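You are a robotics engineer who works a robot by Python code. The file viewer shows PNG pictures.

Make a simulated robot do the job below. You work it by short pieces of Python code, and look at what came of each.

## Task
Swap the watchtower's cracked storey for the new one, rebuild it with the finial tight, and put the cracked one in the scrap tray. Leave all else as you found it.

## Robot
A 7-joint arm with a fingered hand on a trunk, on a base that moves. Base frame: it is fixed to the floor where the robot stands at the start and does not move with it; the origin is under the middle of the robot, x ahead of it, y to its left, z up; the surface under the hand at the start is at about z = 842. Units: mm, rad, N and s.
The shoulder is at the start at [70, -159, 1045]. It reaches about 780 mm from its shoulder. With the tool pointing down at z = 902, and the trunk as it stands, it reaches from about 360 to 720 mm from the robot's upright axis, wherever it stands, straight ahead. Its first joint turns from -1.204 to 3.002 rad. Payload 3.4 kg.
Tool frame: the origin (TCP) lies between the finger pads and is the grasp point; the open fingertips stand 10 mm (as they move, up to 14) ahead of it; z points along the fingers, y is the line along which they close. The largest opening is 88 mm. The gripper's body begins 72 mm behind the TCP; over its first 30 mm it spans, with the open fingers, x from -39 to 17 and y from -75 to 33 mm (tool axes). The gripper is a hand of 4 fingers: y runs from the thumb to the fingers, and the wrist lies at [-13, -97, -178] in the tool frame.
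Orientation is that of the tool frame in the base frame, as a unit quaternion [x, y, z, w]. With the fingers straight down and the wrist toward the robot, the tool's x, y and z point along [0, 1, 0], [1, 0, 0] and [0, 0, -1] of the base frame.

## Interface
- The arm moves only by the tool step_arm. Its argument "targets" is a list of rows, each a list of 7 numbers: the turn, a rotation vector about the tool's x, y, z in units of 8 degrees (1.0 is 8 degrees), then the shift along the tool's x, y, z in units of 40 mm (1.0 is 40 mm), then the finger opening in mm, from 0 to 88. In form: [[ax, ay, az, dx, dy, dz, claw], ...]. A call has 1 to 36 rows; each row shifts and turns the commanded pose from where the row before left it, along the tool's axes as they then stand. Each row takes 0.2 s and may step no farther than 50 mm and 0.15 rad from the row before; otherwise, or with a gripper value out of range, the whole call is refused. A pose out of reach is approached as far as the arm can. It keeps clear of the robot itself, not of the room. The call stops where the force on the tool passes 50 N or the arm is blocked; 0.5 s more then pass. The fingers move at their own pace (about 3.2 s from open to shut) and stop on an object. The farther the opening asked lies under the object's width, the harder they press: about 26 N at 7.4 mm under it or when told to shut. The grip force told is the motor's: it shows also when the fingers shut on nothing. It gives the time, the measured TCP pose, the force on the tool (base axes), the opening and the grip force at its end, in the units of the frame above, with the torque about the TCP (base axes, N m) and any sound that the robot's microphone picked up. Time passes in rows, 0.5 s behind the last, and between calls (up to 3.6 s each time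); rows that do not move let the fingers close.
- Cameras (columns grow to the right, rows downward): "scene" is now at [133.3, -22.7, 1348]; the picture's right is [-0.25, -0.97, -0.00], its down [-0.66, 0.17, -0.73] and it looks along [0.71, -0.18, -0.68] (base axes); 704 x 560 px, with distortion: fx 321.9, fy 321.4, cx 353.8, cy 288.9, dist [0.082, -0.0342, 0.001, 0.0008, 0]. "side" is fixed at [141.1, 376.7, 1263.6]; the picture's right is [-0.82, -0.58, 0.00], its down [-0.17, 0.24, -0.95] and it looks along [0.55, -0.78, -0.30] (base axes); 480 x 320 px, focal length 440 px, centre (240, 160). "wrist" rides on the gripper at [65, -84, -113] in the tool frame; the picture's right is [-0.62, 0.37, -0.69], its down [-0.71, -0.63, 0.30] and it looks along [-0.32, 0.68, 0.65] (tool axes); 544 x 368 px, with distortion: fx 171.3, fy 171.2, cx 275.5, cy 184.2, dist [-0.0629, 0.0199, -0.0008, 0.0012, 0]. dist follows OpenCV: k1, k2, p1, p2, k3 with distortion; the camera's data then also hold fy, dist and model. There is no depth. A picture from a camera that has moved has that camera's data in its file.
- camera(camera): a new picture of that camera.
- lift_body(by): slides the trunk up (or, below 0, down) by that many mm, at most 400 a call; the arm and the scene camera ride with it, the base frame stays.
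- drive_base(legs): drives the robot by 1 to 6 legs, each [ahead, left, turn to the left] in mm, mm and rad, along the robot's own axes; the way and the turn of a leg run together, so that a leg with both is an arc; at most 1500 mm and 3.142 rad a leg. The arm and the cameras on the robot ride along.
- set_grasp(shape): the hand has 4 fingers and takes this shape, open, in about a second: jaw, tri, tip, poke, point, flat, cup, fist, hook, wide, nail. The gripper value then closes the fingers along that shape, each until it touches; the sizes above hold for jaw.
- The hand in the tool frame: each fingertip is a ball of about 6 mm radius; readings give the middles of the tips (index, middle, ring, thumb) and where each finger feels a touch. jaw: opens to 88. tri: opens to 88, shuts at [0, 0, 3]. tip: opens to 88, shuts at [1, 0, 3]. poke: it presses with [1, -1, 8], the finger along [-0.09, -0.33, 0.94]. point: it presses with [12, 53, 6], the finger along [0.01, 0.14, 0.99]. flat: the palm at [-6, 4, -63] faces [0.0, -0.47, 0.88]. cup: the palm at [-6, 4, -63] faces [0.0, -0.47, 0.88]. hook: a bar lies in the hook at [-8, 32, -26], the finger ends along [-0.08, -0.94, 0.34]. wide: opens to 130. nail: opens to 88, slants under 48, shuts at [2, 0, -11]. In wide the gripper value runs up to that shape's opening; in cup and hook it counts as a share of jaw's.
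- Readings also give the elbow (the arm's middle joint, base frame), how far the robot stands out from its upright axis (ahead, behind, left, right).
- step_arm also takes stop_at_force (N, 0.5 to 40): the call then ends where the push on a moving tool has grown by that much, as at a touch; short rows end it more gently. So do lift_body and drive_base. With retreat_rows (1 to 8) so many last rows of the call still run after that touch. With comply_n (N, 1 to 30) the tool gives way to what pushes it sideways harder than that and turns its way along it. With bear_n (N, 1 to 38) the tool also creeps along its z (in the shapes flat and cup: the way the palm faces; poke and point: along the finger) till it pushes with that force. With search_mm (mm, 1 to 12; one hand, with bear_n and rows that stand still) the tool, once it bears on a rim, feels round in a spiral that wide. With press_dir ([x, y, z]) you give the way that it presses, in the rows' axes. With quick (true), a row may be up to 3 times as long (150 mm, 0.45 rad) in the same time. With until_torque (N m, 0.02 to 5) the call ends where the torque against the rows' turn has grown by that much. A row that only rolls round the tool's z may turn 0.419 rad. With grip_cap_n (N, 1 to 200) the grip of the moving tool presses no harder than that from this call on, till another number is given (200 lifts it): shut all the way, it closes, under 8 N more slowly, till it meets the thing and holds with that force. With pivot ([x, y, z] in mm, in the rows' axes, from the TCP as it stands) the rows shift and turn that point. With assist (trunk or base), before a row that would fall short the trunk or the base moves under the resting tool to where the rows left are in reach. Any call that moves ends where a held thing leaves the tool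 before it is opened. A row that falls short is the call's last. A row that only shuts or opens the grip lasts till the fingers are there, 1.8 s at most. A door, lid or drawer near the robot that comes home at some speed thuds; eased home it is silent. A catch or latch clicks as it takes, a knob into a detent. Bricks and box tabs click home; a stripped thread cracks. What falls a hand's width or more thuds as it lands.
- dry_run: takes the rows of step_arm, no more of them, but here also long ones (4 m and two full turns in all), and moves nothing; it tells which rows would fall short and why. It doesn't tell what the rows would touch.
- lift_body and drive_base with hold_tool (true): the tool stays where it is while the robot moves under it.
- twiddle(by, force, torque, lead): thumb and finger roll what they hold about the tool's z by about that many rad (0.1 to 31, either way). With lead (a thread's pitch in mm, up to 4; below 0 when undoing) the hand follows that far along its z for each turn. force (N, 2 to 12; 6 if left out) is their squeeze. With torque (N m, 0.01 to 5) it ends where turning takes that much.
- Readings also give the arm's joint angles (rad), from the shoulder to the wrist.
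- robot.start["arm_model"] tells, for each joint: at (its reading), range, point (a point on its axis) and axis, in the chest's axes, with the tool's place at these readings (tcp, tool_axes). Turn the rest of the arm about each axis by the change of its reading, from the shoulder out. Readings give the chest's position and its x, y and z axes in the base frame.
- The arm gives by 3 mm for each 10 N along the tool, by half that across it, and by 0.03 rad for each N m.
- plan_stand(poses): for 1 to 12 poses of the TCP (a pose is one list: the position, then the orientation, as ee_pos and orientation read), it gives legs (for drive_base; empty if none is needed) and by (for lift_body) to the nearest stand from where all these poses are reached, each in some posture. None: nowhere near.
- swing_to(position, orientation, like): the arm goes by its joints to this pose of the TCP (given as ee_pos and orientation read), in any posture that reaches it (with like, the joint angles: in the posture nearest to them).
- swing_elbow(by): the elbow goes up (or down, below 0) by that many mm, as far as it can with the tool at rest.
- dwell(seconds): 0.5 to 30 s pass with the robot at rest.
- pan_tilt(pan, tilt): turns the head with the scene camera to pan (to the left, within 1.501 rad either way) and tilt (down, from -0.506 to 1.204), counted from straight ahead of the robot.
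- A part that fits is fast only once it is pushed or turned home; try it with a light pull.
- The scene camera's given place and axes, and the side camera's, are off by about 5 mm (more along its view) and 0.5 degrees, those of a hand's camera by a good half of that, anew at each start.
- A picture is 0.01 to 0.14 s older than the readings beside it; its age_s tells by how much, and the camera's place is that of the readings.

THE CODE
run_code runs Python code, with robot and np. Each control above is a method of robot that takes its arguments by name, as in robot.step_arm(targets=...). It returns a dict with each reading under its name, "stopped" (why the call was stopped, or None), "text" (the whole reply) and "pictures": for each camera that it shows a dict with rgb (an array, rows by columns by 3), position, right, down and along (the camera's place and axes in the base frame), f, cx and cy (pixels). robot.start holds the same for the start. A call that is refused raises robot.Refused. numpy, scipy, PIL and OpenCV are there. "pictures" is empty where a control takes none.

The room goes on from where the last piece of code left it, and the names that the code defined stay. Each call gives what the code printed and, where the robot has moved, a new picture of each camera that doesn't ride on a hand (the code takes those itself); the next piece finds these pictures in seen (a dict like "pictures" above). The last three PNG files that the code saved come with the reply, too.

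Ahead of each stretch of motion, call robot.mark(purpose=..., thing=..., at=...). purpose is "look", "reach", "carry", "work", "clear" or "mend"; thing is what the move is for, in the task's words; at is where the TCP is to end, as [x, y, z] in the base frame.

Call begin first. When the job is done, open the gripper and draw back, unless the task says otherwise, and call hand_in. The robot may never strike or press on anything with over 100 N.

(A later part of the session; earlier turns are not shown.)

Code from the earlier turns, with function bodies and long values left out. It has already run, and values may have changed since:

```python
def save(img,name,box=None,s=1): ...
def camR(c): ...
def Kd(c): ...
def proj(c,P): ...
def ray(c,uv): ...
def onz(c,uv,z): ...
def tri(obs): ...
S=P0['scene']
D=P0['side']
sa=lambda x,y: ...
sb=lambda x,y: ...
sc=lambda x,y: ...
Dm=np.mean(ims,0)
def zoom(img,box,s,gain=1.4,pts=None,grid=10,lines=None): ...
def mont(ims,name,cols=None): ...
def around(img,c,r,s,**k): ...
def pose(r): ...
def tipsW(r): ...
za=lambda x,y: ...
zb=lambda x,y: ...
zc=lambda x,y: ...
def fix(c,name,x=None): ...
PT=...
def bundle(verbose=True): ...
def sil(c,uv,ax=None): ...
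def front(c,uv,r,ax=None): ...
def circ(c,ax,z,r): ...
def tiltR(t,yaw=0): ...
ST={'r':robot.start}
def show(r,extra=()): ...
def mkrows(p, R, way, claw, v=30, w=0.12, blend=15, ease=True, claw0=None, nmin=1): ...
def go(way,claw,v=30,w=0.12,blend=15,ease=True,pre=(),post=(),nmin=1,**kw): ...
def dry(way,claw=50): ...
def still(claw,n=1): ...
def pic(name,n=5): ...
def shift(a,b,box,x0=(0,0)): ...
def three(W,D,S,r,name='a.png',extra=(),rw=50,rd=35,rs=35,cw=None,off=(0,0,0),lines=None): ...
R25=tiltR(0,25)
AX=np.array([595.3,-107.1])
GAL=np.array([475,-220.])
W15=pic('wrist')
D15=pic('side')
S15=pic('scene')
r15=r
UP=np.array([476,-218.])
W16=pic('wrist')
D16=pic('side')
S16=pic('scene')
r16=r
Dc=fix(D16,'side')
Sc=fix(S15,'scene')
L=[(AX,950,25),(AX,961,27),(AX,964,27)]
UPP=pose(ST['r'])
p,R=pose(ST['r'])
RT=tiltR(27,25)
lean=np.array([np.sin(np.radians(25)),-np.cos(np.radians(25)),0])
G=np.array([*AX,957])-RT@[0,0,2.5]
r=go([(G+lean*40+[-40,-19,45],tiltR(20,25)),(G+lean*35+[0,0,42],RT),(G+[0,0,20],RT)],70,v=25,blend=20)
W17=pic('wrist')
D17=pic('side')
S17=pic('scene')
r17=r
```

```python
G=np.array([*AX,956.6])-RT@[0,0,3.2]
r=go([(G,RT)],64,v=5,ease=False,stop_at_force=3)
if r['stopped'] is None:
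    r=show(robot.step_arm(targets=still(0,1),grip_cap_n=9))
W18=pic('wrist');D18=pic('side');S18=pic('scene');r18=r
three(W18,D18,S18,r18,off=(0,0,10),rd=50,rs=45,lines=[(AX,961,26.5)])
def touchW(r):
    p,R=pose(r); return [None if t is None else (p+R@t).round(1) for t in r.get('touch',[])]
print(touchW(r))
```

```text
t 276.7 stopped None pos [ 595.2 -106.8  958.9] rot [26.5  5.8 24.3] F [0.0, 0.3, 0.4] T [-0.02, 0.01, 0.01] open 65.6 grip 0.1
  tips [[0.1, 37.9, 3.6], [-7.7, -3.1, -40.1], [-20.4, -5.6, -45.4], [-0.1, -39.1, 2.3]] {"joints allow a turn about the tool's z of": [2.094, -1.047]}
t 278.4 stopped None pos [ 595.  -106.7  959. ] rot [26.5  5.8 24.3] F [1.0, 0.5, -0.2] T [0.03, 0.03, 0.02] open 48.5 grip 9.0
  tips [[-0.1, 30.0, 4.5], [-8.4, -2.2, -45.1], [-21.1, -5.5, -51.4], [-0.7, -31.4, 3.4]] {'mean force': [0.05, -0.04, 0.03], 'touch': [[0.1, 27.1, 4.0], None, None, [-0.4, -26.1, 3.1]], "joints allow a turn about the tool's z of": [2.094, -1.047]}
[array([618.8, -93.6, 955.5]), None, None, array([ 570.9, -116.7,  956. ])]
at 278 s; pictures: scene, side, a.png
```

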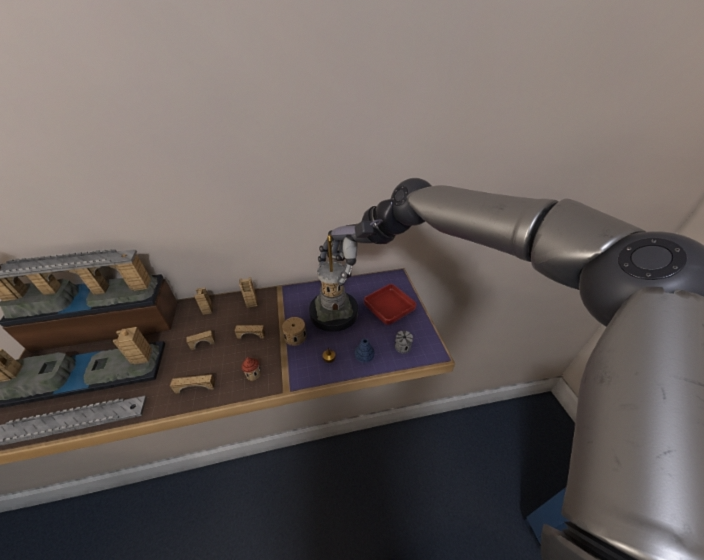

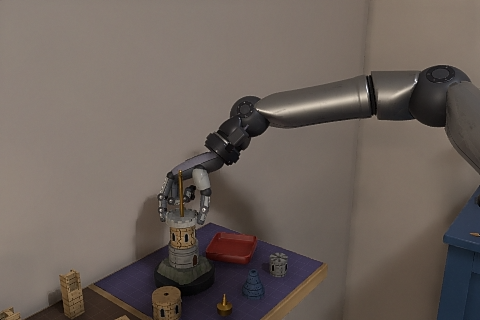

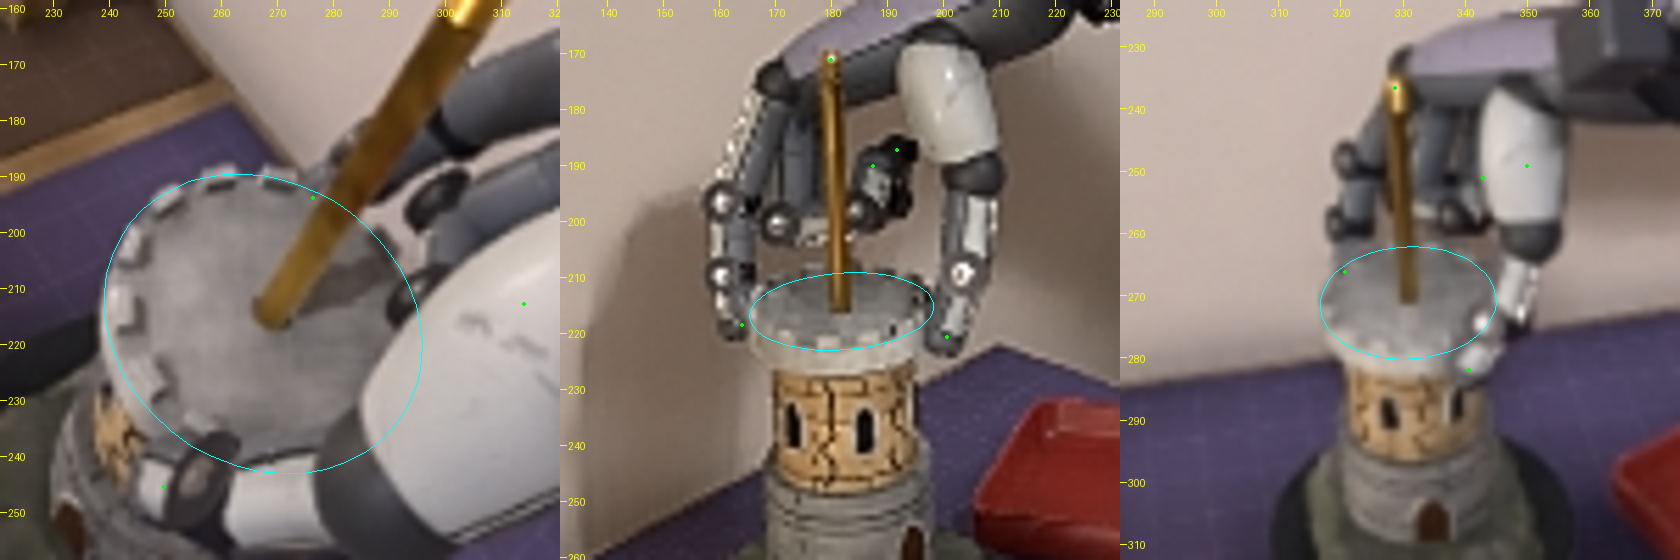

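```python
robot.mark(purpose='carry',thing='gallery',at=[476,-219,882])
p,R=pose(ST['r'])
r=go([(p+[0,0,103],R)],0,v=5,ease=False,stop_at_force=4)
W19=pic('wrist');D19=pic('side');S19=pic('scene');r19=r
p2,R2=pose(r)
three(W19,D19,S19,r19,off=(0,0,-5),lines=[(AX,961+p2[2]-p[2],26.5)])
print('base',shift(Dm,D19['rgb'],(160,245,205,285)))
Dc=fix(D19,'side');Sc=fix(S19,'scene')
U=UPP[0][:2]
L=[(U,872.3,15),(U,842.7,15)]
mont([around(D19['rgb'],(278,264),20,12,lines=[circ(Dc,*l) for l in L],grid=5),around(S19['rgb'],(403,340),20,12,lines=[circ(Sc,*l) for l in L],grid=5),around(D19['rgb'],(183,233),24,10,lines=[circ(Dc,AX,949,21)],grid=5)],'b.png')
```

```text
t 283.1 stopped None pos [ 594.3 -108.7 1060.9] rot [26.6  5.7 24.2] F [0.6, -0.2, -0.6] T [-0.04, 0.03, 0.01] open 47.5 grip 9.2
  tips [[-0.2, 29.6, 2.9], [-7.7, -2.5, -49.3], [-20.8, -4.3, -54.8], [0.6, -30.9, 1.8]] {'touch': [[0.0, 26.0, 3.4], None, None, [-0.7, -27.4, 2.9]], "joints allow a turn about the tool's z of": [1.745, -0.873]}
base (array([ 0.02, -0.02,  1.  ]), 2.7)
at 283 s; pictures: scene, side, a.png, b.png
```

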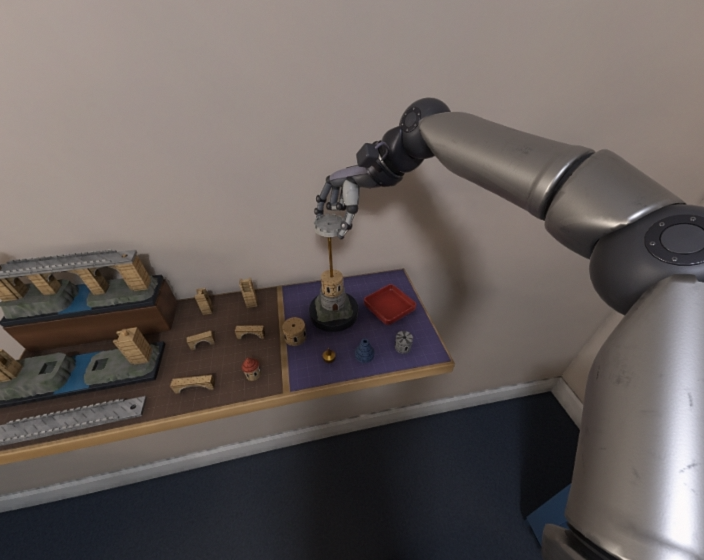

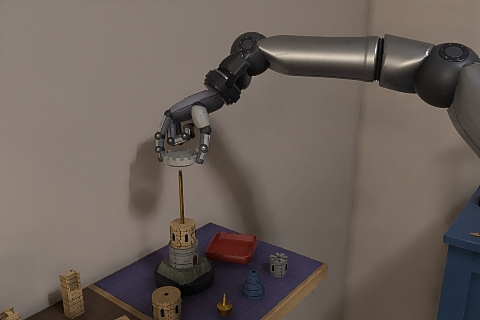

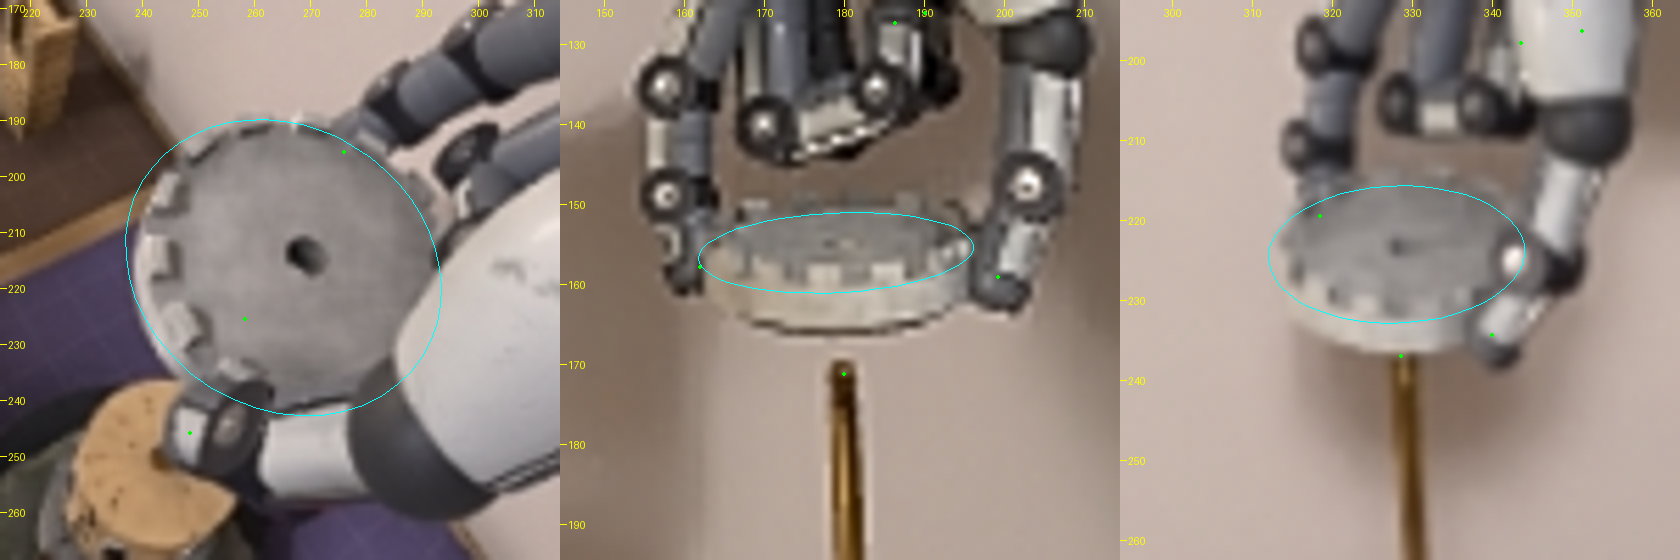

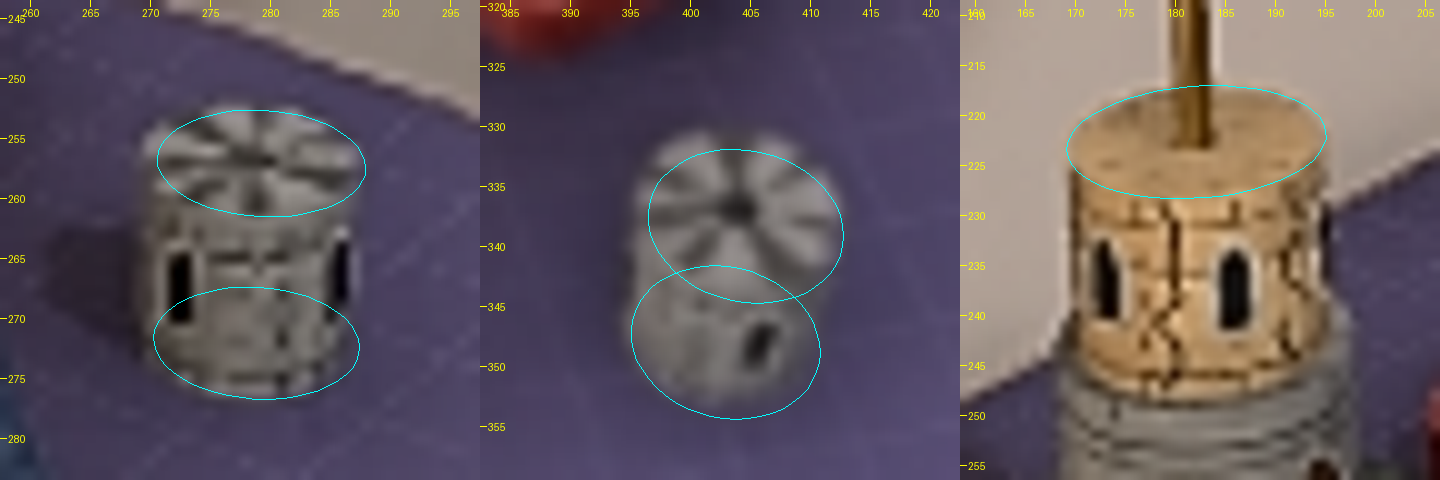

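```python
U=np.array([477,-218.5])
r=go([((535,-165,1065),RT),((*U,990),RT),((*U,891),RT)],0,v=26,blend=40)
W20=pic('wrist');D20=pic('side');S20=pic('scene');r20=r
three(W20,D20,S20,r20,off=(0,0,-10),lines=[(U,872.5,15)])
```

```text
t 286.3 stopped None pos [ 478.4 -217.8  890.7] rot [26.6  5.9 24.7] F [-0.1, 0.0, -0.4] T [0.0, -0.01, -0.03] open 47.5 grip 9.2
  tips [[-0.2, 29.6, 2.9], [-7.7, -2.5, -49.3], [-20.8, -4.3, -54.8], [0.6, -30.9, 1.8]] {'touch': [[0.3, 26.1, 2.7], None, None, [-0.5, -27.2, 3.2]], "joints allow a turn about the tool's z of": [3.316, -1.92]}
at 286 s; pictures: scene, side, a.png
```

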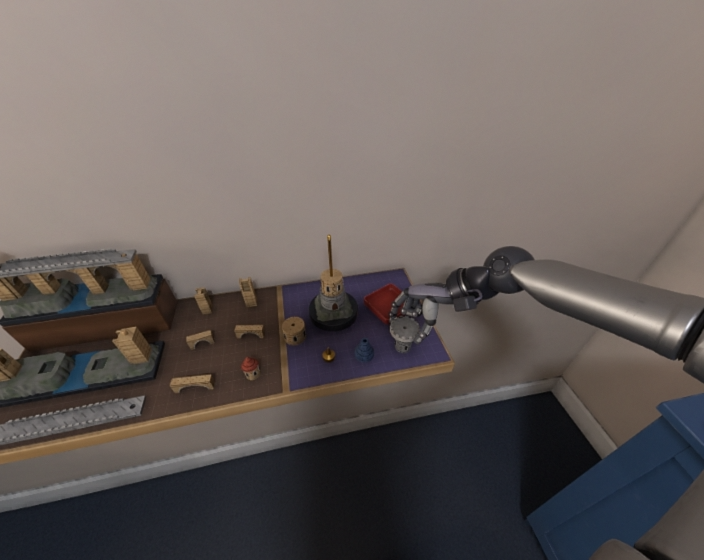

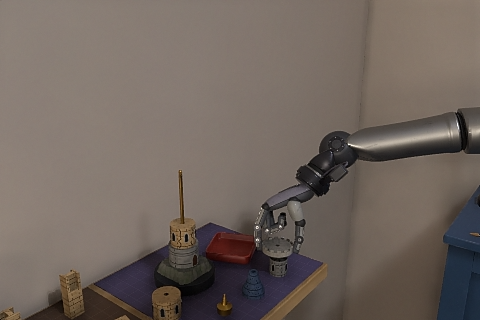

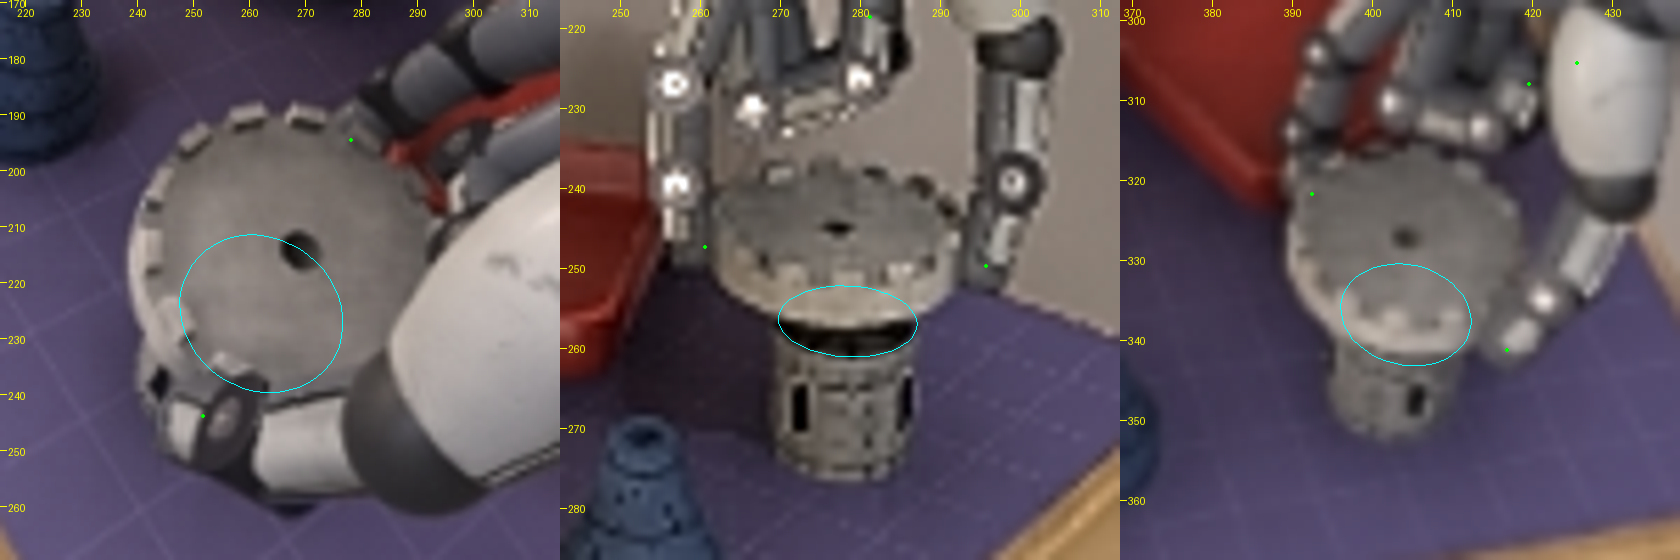

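```python
p,R=pose(ST['r'])
r=go([((p[0]-1.2,p[1]-0.3,885),R),((p[0]-1.2,p[1]-0.3,877),R)],0,v=2,ease=False,blend=0,stop_at_force=2)
assert r['stopped']
GALP=pose(r)
robot.mark(purpose='clear',thing='gallery',at=[492,-210,945])
p,R=pose(r)
r=go([(p+[0,0,28],R),((492,-210,945),RT)],72,v=25,pre=still(72))
Sc,Dc=fix(S,'scene'),fix(D,'side')
TR=np.array([tri([(Sc,sa(*p)),(Dc,sb(*q))])[0] for p,q in [((655,422),(540,508)),((781,518),(756,530)),((638,600),(708,645)),((521,492),(472,612))]]);print(TR,TR.mean(0))
G=np.array([*AX,938.5])-RT@[0,0,3.0]
robot.mark(purpose='reach',thing='cracked storey',at=list(G))
show(robot.set_grasp(shape='tri'))
r=go([(G+lean*42+[-40,-19,38],RT),(G+lean*35+[0,0,38],RT),(G+[0,0,20],RT)],60,v=25,blend=20)
W21=pic('wrist');D21=pic('side');S21=pic('scene');r21=r
three(W21,D21,S21,r21,off=(0,0,10),rd=50,rs=45,lines=[(AX,949,21)])
print(G)
```

```text
t 288.3 stopped stopped in row 7: the force on the tool changed by as much as was asked; the commanded pose now lies on the row's line, as far along as the tool got pos [ 476.4 -219.1  881.9] rot [26.6  5.9 24.7] F [0.1, -0.4, 0.8] T [0.0, 0.02, 0.0] open 47.5 grip 9.4
  tips [[1.5, 29.4, 2.7], [-7.7, -2.5, -49.3], [-20.8, -4.3, -54.8], [0.6, -30.9, 1.8]] {'touch': [[0.0, 25.3, 3.5], None, None, [1.3, -27.2, 3.2]], "joints allow a turn about the tool's z of": [3.316, -1.92], 'stopped in row 7': "the force on the tool changed by as much as was asked; the commanded pose now lies on the row's line, as far along as the tool got"}
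t 291.1 stopped None pos [ 491.2 -210.   944.6] rot [26.6  5.9 24.7] F [0.2, 0.0, -0.2] T [0.01, -0.01, 0.0] open 72.9 grip 0.1
  tips [[-0.2, 42.2, 3.1], [-8.1, -4.1, -39.0], [-21.1, -7.0, -46.3], [0.4, -42.3, 3.7]] {"joints allow a turn about the tool's z of": [2.967, -1.745]}
[[ 633.5 -247.7  862.5]
 [ 561.1 -278.2  863. ]
 [ 532.8 -205.1  861.5]
 [ 607.2 -177.2  861. ]] [ 583.65 -227.05  862.  ]
t 292.0 stopped None pos [ 491.2 -210.   944.3] rot [26.6  5.9 24.7] F [1.1, -0.3, -0.8] T [-0.03, -0.01, 0.01] open 85.1 grip 0.1
  tips [[6.4, 49.7, 1.0], [-8.4, 47.2, 4.3], [-21.1, -7.0, -46.3], [-0.4, -49.7, 0.8]] {}
t 294.5 stopped None pos [ 597.2 -107.9  964.4] rot [26.6  6.  24.3] F [0.4, -0.4, -0.1] T [0.0, 0.0, 0.01] open 61.0 grip 0.1
  tips [[7.3, 35.4, 3.1], [-6.1, 35.3, 2.7], [-21.1, -7.0, -46.3], [-0.4, -37.1, 2.7]] {"joints allow a turn about the tool's z of": [1.92, -1.047]}
[ 595.87559403 -108.33436538  941.17301957]
at 294 s; pictures: scene, side, a.png
```

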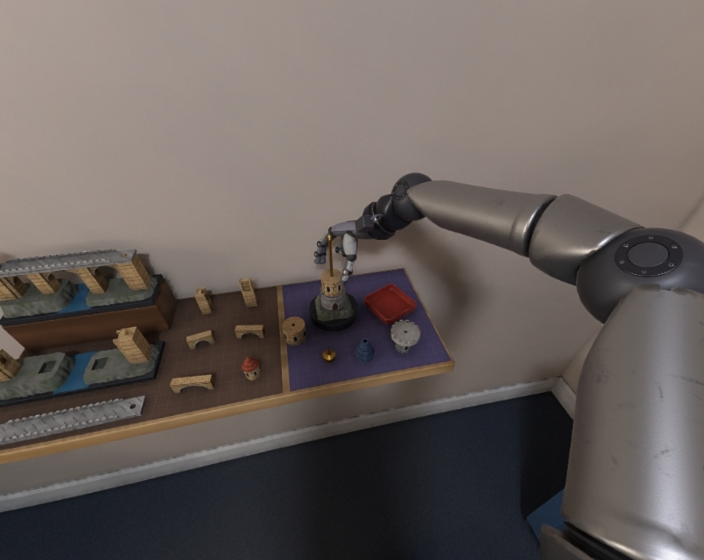

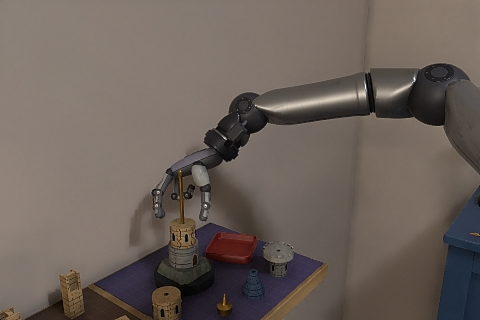

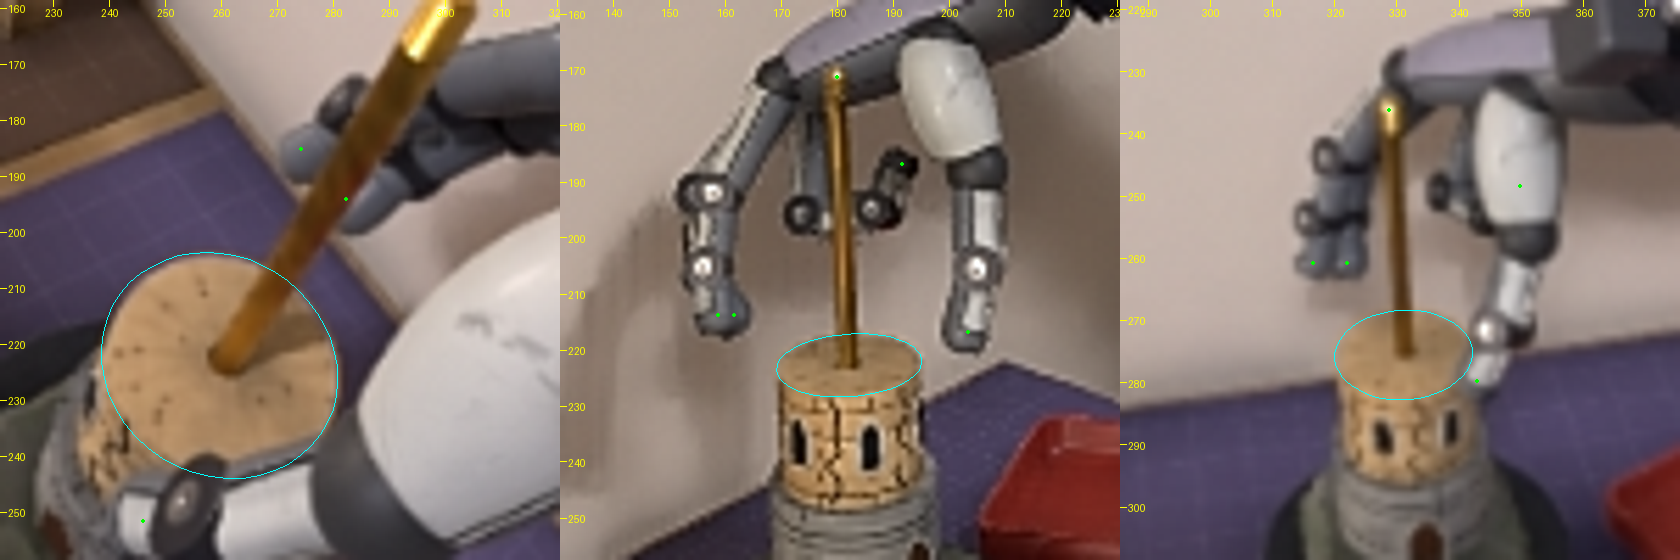

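```python
r=go([(G,RT)],54,v=5,ease=False,stop_at_force=3)
assert r['stopped'] is None
r=show(robot.step_arm(targets=still(0,1),grip_cap_n=8))
print(touchW(r))
W22=pic('wrist');D22=pic('side');S22=pic('scene');r22=r
three(W22,D22,S22,r22,name='b.png',off=(0,0,10),rd=50,rs=45,lines=[(AX,949,21)])
assert sum(t is not None for t in r['touch'])==3
robot.mark(purpose='carry',thing='cracked storey',at=[583,-228,874])
p,R=pose(ST['r'])
r=go([(p+[0,0,141],R)],0,v=5,ease=False,stop_at_force=5)
W23=pic('wrist');D23=pic('side');S23=pic('scene');r23=r
p2,R2=pose(r)
three(W23,D23,S23,r23,off=(0,0,-15),lines=[(AX,949+p2[2]-p[2],21)])
print('base',shift(Dm,D23['rgb'],(160,252,205,285)))
```

```text
t 296.0 stopped None pos [ 595.7 -108.4  938.8] rot [26.6  5.5 24.5] F [0.0, 0.3, -0.5] T [-0.01, -0.06, 0.01] open 55.1 grip 0.0
  tips [[6.6, 32.6, 3.3], [-6.7, 33.1, 2.5], [-21.1, -7.0, -46.3], [0.3, -33.5, 3.1]] {"joints allow a turn about the tool's z of": [2.094, -1.047]}
t 297.9 stopped None pos [ 595.4 -107.9  938.6] rot [26.5  5.6 24.5] F [0.8, -0.2, -1.3] T [-0.02, 0.01, -0.01] open 35.0 grip 8.3
  tips [[8.0, 22.8, 2.9], [-6.8, 22.5, 2.8], [-21.1, -5.3, -51.4], [0.5, -26.4, 2.3]] {'mean force': [0.1, 0.07, 0.07], 'touch': [[6.9, 19.1, 3.1], [-5.5, 18.2, 3.9], None, [0.0, -21.6, 2.5]], "joints allow a turn about the tool's z of": [2.094, -1.047]}
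[array([609.5, -93. , 939. ]), array([ 613.3, -103.1,  932.7]), None, array([ 575.3, -116. ,  936.3])]
t 304.2 stopped None pos [ 595.5 -107.4 1078.5] rot [26.5  5.6 24.5] F [-0.3, 0.2, -0.8] T [-0.04, 0.0, 0.02] open 34.5 grip 7.7
  tips [[8.1, 22.5, 3.3], [-6.8, 22.5, 2.8], [-21.0, -4.0, -55.4], [0.3, -25.9, 2.5]] {'touch': [[7.4, 18.7, 3.5], [-5.7, 17.3, 2.7], None, [0.7, -22.0, 2.5]], "joints allow a turn about the tool's z of": [1.571, -0.873]}
base (array([ 0.02, -0.02,  1.  ]), 3.0)
at 304 s; pictures: scene, side, b.png, a.png
```

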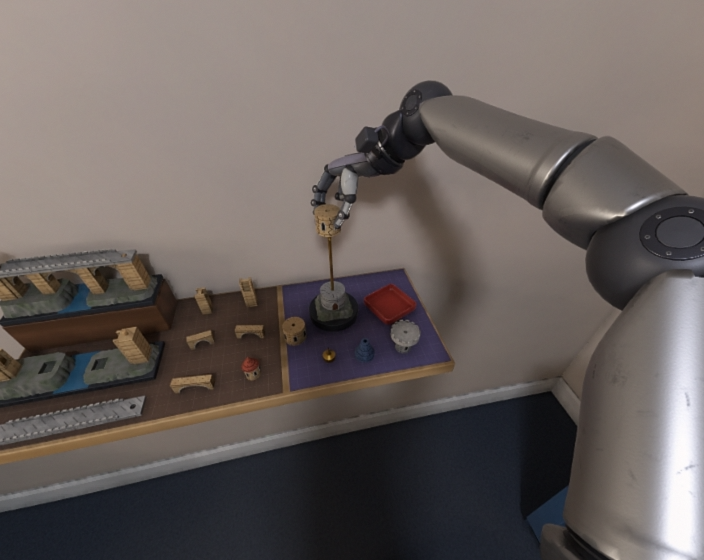

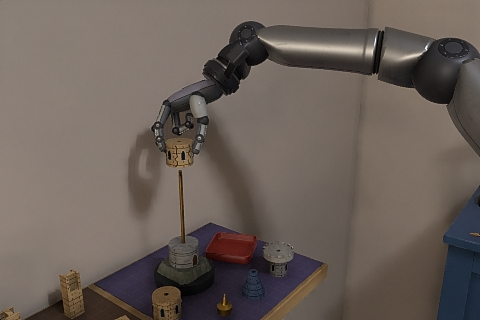

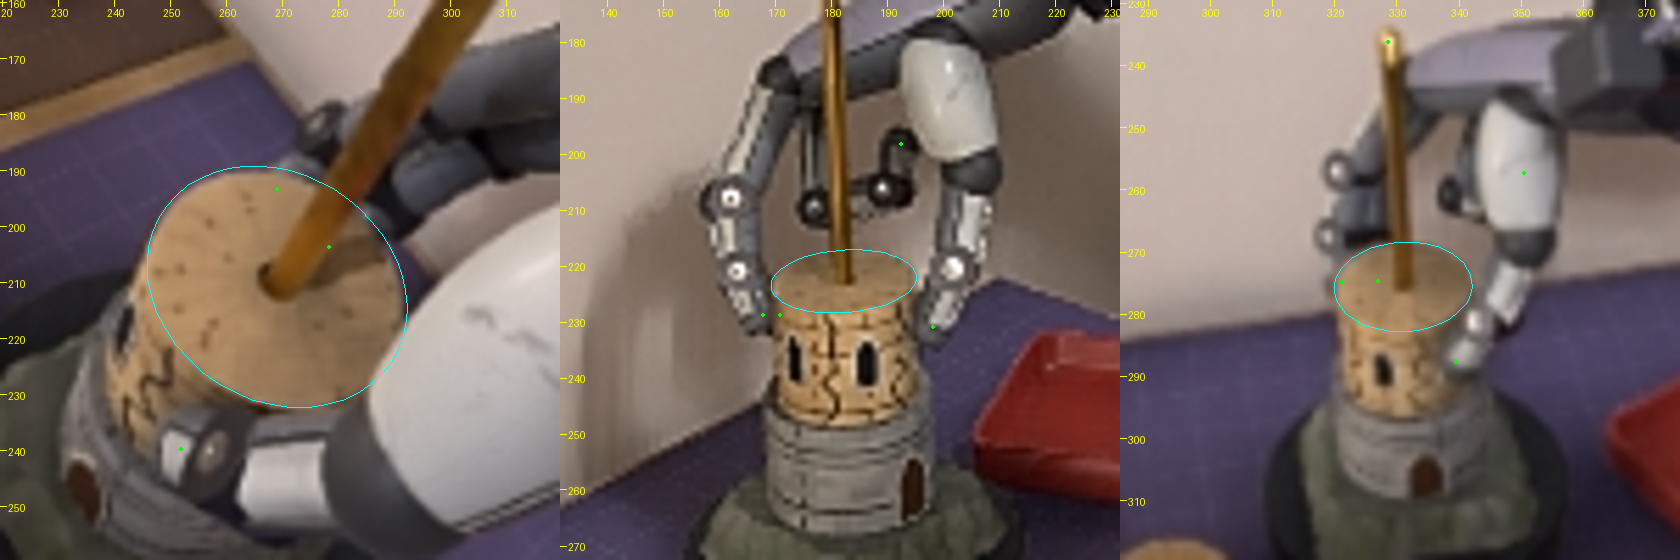

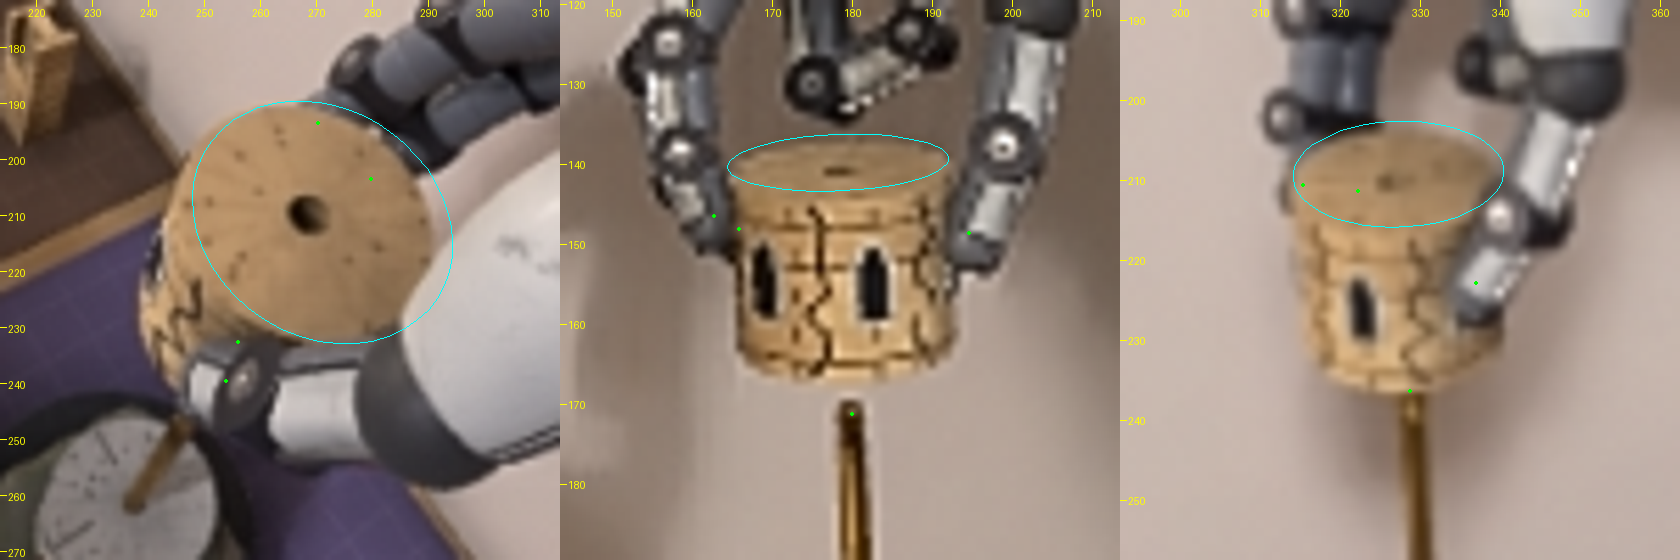

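```python
RB=tiltR(27,-20)
TC=np.array([583.8,-228.5])
dry([((*TC,1070),tiltR(27,5)),((*TC,872),RB),((*TC,930),RB),((510,-150,950),tiltR(27,-30)),((505,-60,950),tiltR(27,-30)),((553,-23,920),tiltR(27,-30)),((553,-23,869),tiltR(27,-30)),((553,-23,1085),tiltR(27,-30)),((595,-108,1085),RT)])
r=go([((588,-190,1080),tiltR(27,10)),((*TC,1000),tiltR(27,-8)),((*TC,920),RB),((*TC,884),RB)],0,v=26,blend=40)
W24=pic('wrist');D24=pic('side');S24=pic('scene');r24=r
three(W24,D24,S24,r24,off=(0,0,-15),rw=80,rd=45,rs=45)
```

```text
every row is in reach
fingertips at the last pose, as now bent (base frame): [[612.0, -92.0, 1085.0], [618.0, -104.0, 1079.0], [611.0, -150.0, 1125.0], [571.0, -118.0, 1082.0]]
t 307.4 stopped None pos [ 583.6 -228.5  883.2] rot [ 26.8  -4.4 -19.6] F [0.1, 0.0, -1.2] T [0.01, 0.01, 0.0] open 34.2 grip 8.1
  tips [[8.1, 22.5, 3.3], [-6.8, 22.5, 2.8], [-21.0, -4.0, -55.4], [0.3, -25.9, 2.5]] {'touch': [[6.8, 19.0, 2.9], [-6.2, 18.2, 3.0], None, [0.5, -21.5, 2.2]], "joints allow a turn about the tool's z of": [2.269, -2.094]}
at 307 s; pictures: scene, side, a.png
```

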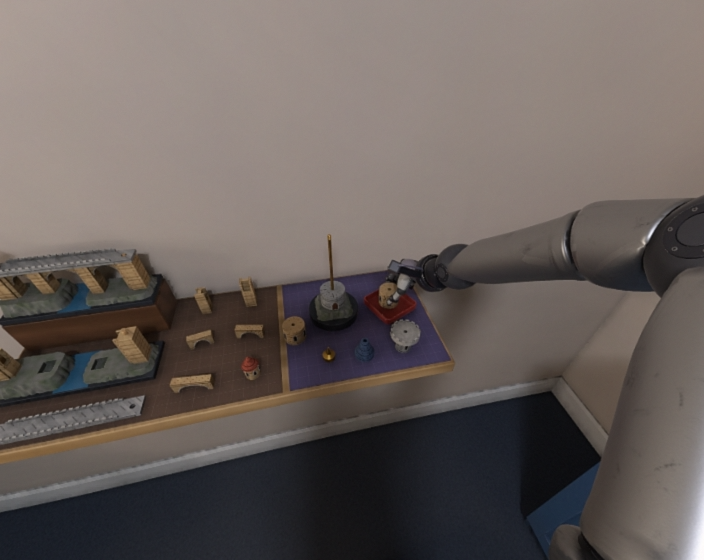

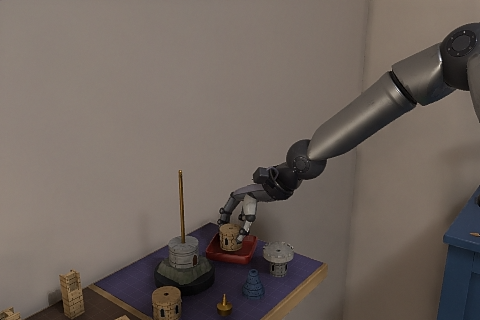

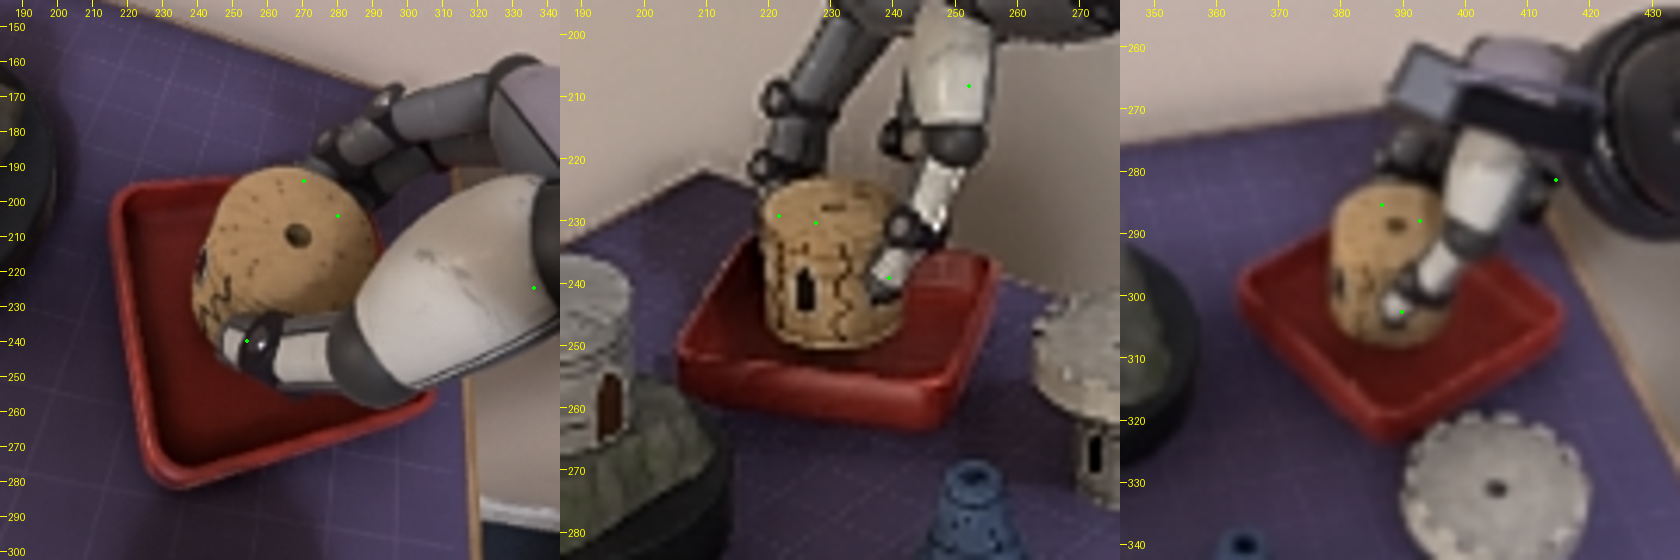

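```python
p,R=pose(ST['r'])
r=go([((p[0],p[1],865),R)],0,v=2.5,ease=False,stop_at_force=2)
assert r['stopped']
robot.mark(purpose='clear',thing='cracked storey',at=[p[0],p[1],935])
r=show(robot.step_arm(targets=still(56)))
RN=tiltR(27,-25)
NEW=PT['hole'][:2].copy()
G=np.array([*NEW,865.5])-RN@[0,-0.7,3.0]
robot.mark(purpose='reach',thing='new storey',at=list(G))
p,R=pose(r)
r=go([((p[0],p[1],935),R),((510,-170,945),RN),((510,-55,940),RN),((G[0],G[1],925),RN),((G[0],G[1],898),RN)],58,v=28,blend=25)
W25=pic('wrist');D25=pic('side');S25=pic('scene');r25=r
three(W25,D25,S25,r25,off=(0,0,-10),rw=60,rd=45,rs=45,lines=[(NEW,879.5,21)])
```

```text
t 309.6 stopped stopped in row 8: the force on the tool changed by as much as was asked; the commanded pose now lies on the row's line, as far along as the tool got pos [ 584.8 -228.9  871.2] rot [ 26.9  -4.5 -19.5] F [1.2, 0.4, 1.4] T [-0.03, -0.04, 0.02] open 33.0 grip 8.1
  tips [[8.1, 22.5, 3.3], [-6.5, 22.0, 3.8], [-21.0, -4.0, -55.4], [0.3, -25.9, 2.5]] {'touch': [[8.0, 18.5, 2.4], [-5.6, 18.4, 3.8], None, [1.6, -21.4, 2.4]], "joints allow a turn about the tool's z of": [2.269, -2.094], 'stopped in row 8': "the force on the tool changed by as much as was asked; the commanded pose now lies on the row's line, as far along as the tool got"}
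t 310.8 stopped None pos [ 584.7 -229.1  872.2] rot [ 26.8  -4.4 -19.6] F [-0.2, -0.4, -0.1] T [0.0, -0.02, 0.03] open 58.5 grip 0.1
  tips [[7.6, 33.6, 4.2], [-7.8, 34.5, 2.1], [-21.0, -6.6, -47.9], [-0.1, -34.8, 2.8]] {'mean force': [0.15, -0.37, 0.2], "joints allow a turn about the tool's z of": [2.269, -2.094]}
t 314.4 stopped None pos [554.6 -20.7 896.6] rot [ 26.4  -6.1 -24.4] F [0.7, -0.5, 0.0] T [0.02, -0.02, 0.02] open 59.8 grip 0.0
  tips [[7.6, 33.6, 4.2], [-7.0, 34.9, 3.3], [-20.3, -5.4, -46.0], [-0.1, -34.8, 2.8]] {"joints allow a turn about the tool's z of": [0.0, -4.189]}
at 314 s; pictures: scene, side, a.png
```

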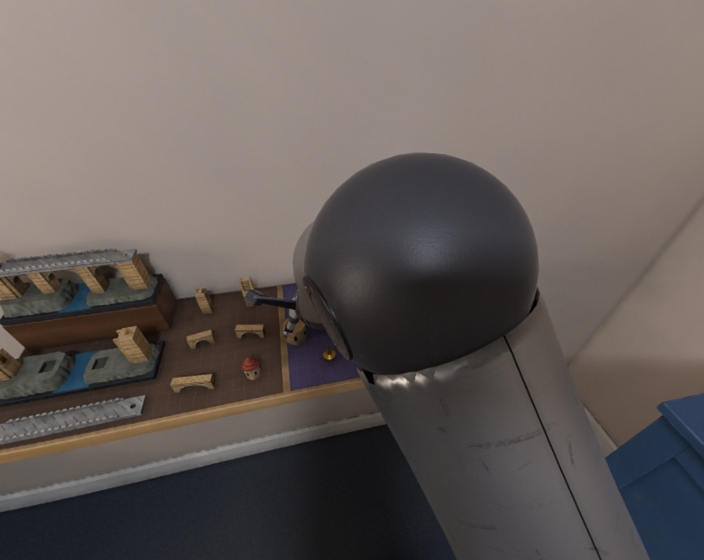

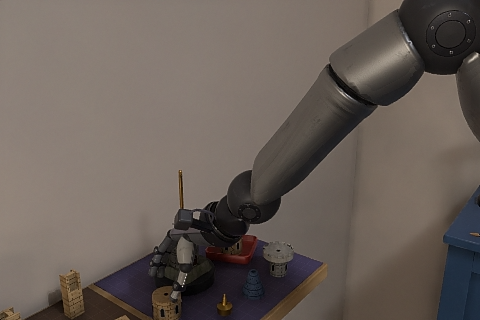

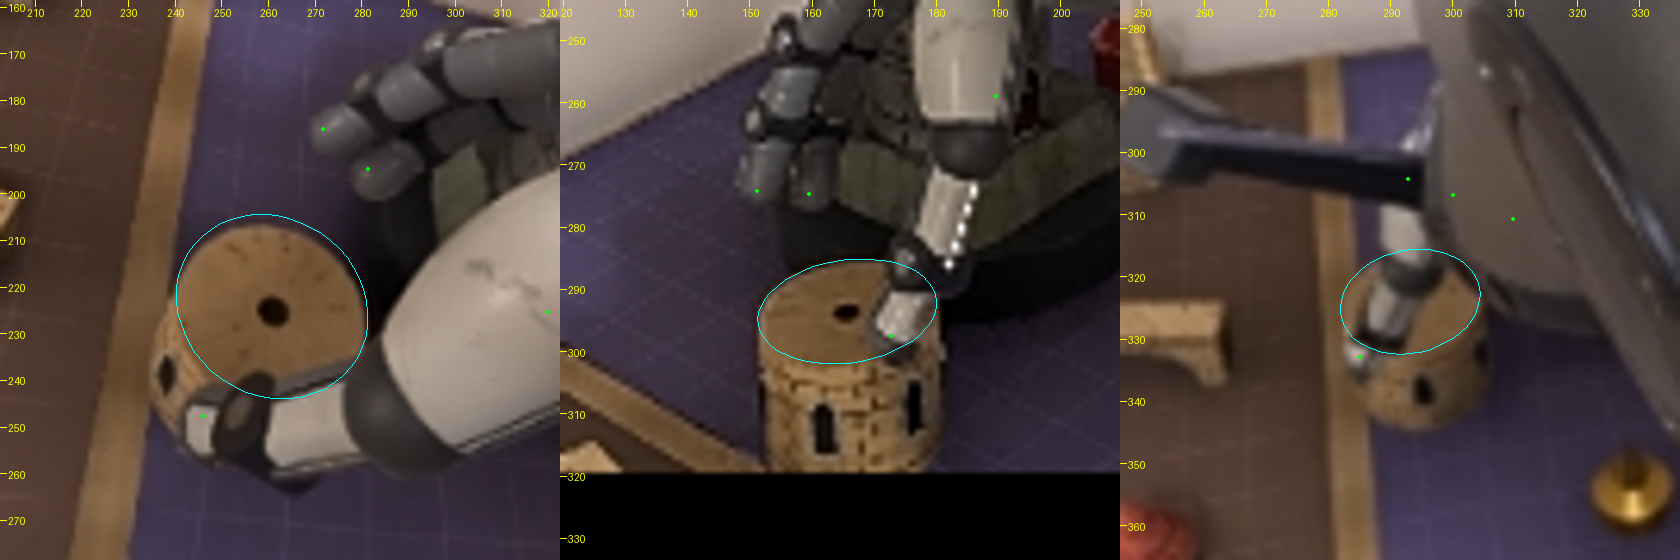

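```python
def dark(img,c,r=5,inv=False):
    u,v=int(round(c[0])),int(round(c[1]))
    g=np.asarray(img,float)[v-r:v+r+1,u-r:u+r+1].mean(2)
    bg=np.median(np.r_[g[0],g[-1],g[:,0],g[:,-1]]); wt=np.clip((bg-g)/(bg-g.min()),0,1); wt=np.clip((wt-.2)/.3,0,1)
    yy,xx=np.mgrid[v-r:v+r+1,u-r:u+r+1]
    return np.array([(wt*xx).sum(),(wt*yy).sum()])/wt.sum(),wt.sum()
h,a=dark(W25['rgb'],(261,225),6);H=onz(fix(W25,'wrist'),h,879.5);print(h,a,H)
NEW=0.7*H[:2]+0.3*NEW
G=np.array([*NEW,865.5])-RN@[0,-0.7,3.0]
r=go([(G,RN)],54,v=5,ease=False,stop_at_force=3)
assert r['stopped'] is None
W26a=pic('wrist')
r=show(robot.step_arm(targets=still(0,1),grip_cap_n=9))
print(touchW(r))
W26=pic('wrist');D26=pic('side');S26=pic('scene');r26=r
three(W26,D26,S26,r26,off=(0,0,0),rw=50,rd=40,rs=40,lines=[(NEW,879.5,21)])
```

```text
[261.10364992 225.32106024] 36.60007810974419 [551.31832846 -21.04758173 879.5       ]
t 316.3 stopped None pos [550.1 -24.7 868.4] rot [ 26.4  -6.1 -24.4] F [0.2, 0.2, 0.4] T [0.01, 0.02, -0.01] open 55.4 grip 0.1
  tips [[7.1, 32.3, 4.4], [-7.6, 33.1, 2.8], [-19.5, -6.0, -47.2], [0.0, -32.6, 3.7]] {"joints allow a turn about the tool's z of": [0.0, -4.363]}
t 318.1 stopped None pos [550.2 -24.6 868.2] rot [ 26.4  -6.3 -24.5] F [0.1, -0.4, -0.9] T [-0.02, -0.01, 0.0] open 33.7 grip 9.0
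  tips [[7.7, 23.6, 2.8], [-7.2, 21.2, 2.5], [-21.5, -5.8, -50.8], [0.2, -25.5, 1.8]] {'mean force': [0.19, -0.38, -0.01], 'touch': [[7.9, 19.5, 3.8], [-5.1, 17.4, 5.1], None, [1.5, -22.2, 3.2]], "joints allow a turn about the tool's z of": [0.0, -4.363]}
[array([571.6, -24.9, 868.5]), array([565.1, -34. , 861.5]), None, array([531.3, -12.7, 865.9])]
at 318 s; pictures: scene, side, a.png
```

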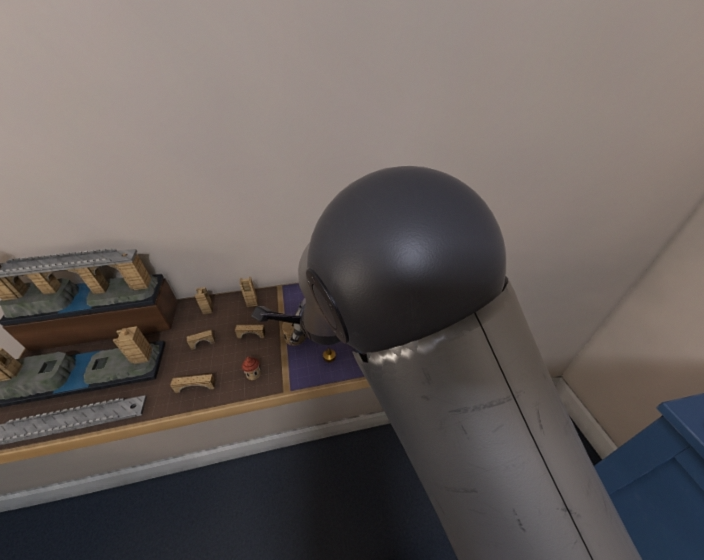

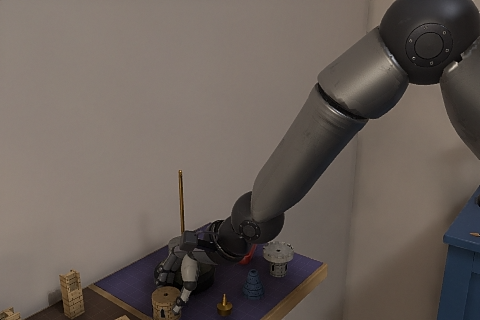

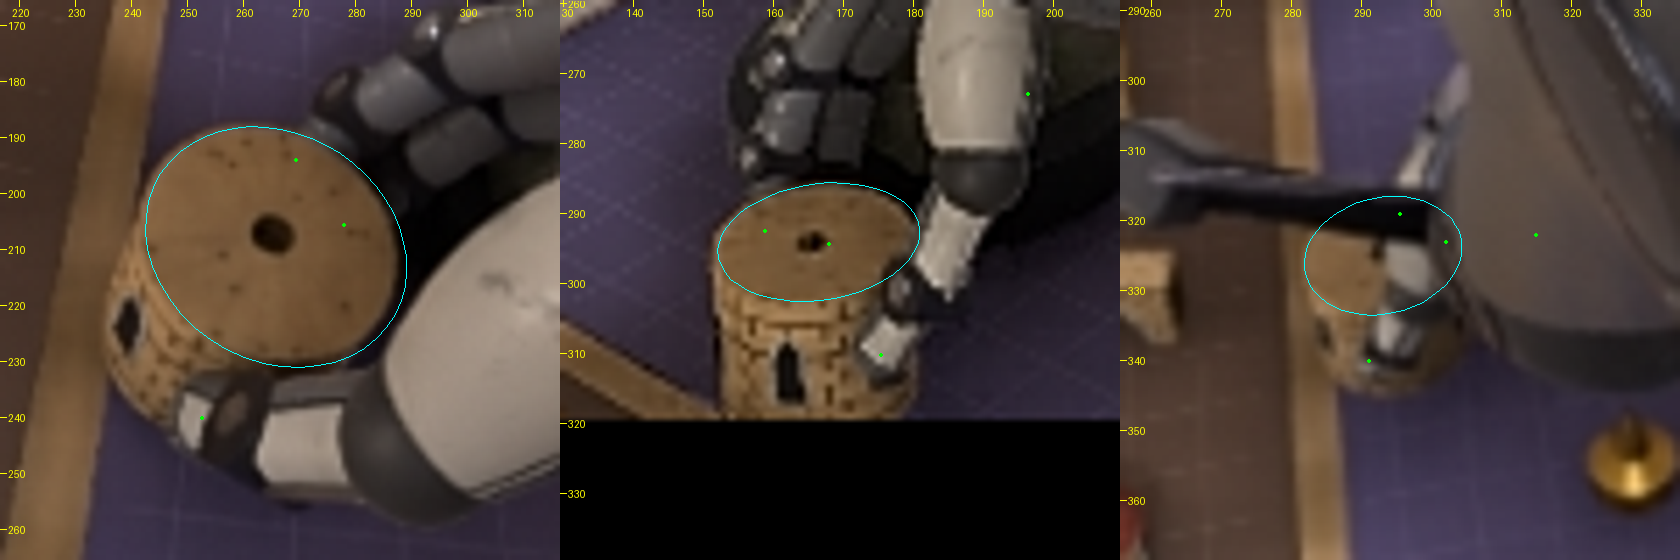

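```python
robot.mark(purpose='carry',thing='new storey',at=[597,-110.6,938])
p,R=pose(ST['r'])
r=go([((p[0],p[1],960),RN),((p[0]+3,p[1]-5,1095),tiltR(27,-5)),((597,-110.6,1095),RT),((597,-110.6,1076),RT)],0,v=26,blend=25)
W27=pic('wrist');D27=pic('side');S27=pic('scene');r27=r
three(W27,D27,S27,r27,off=(0,0,-15),lines=[(AX,pose(r)[0][2]+11.3,21),(AX,pose(r)[0][2]-25.7,21)])
print(dark(W26['rgb'],(265,207),6),dark(W27['rgb'],(265,207),6))
```

```text
t 321.9 stopped None pos [ 600.7 -111.  1075.7] rot [26.9  6.1 24.6] F [0.3, -0.2, 0.3] T [0.0, -0.01, 0.01] open 33.2 grip 9.3
  tips [[7.7, 22.6, 4.0], [-6.7, 20.0, 2.5], [-20.6, -4.3, -53.9], [-0.3, -25.7, 3.2]] {'touch': [[8.5, 18.4, 4.3], [-5.1, 16.4, 5.2], None, [1.4, -22.2, 3.2]], "joints allow a turn about the tool's z of": [1.571, -0.698]}
(array([265.23837477, 207.34643015]), np.float64(43.083666857251764)) (array([264.35543435, 207.29595119]), np.float64(40.07634137558517))
at 322 s; pictures: scene, side, a.png
```

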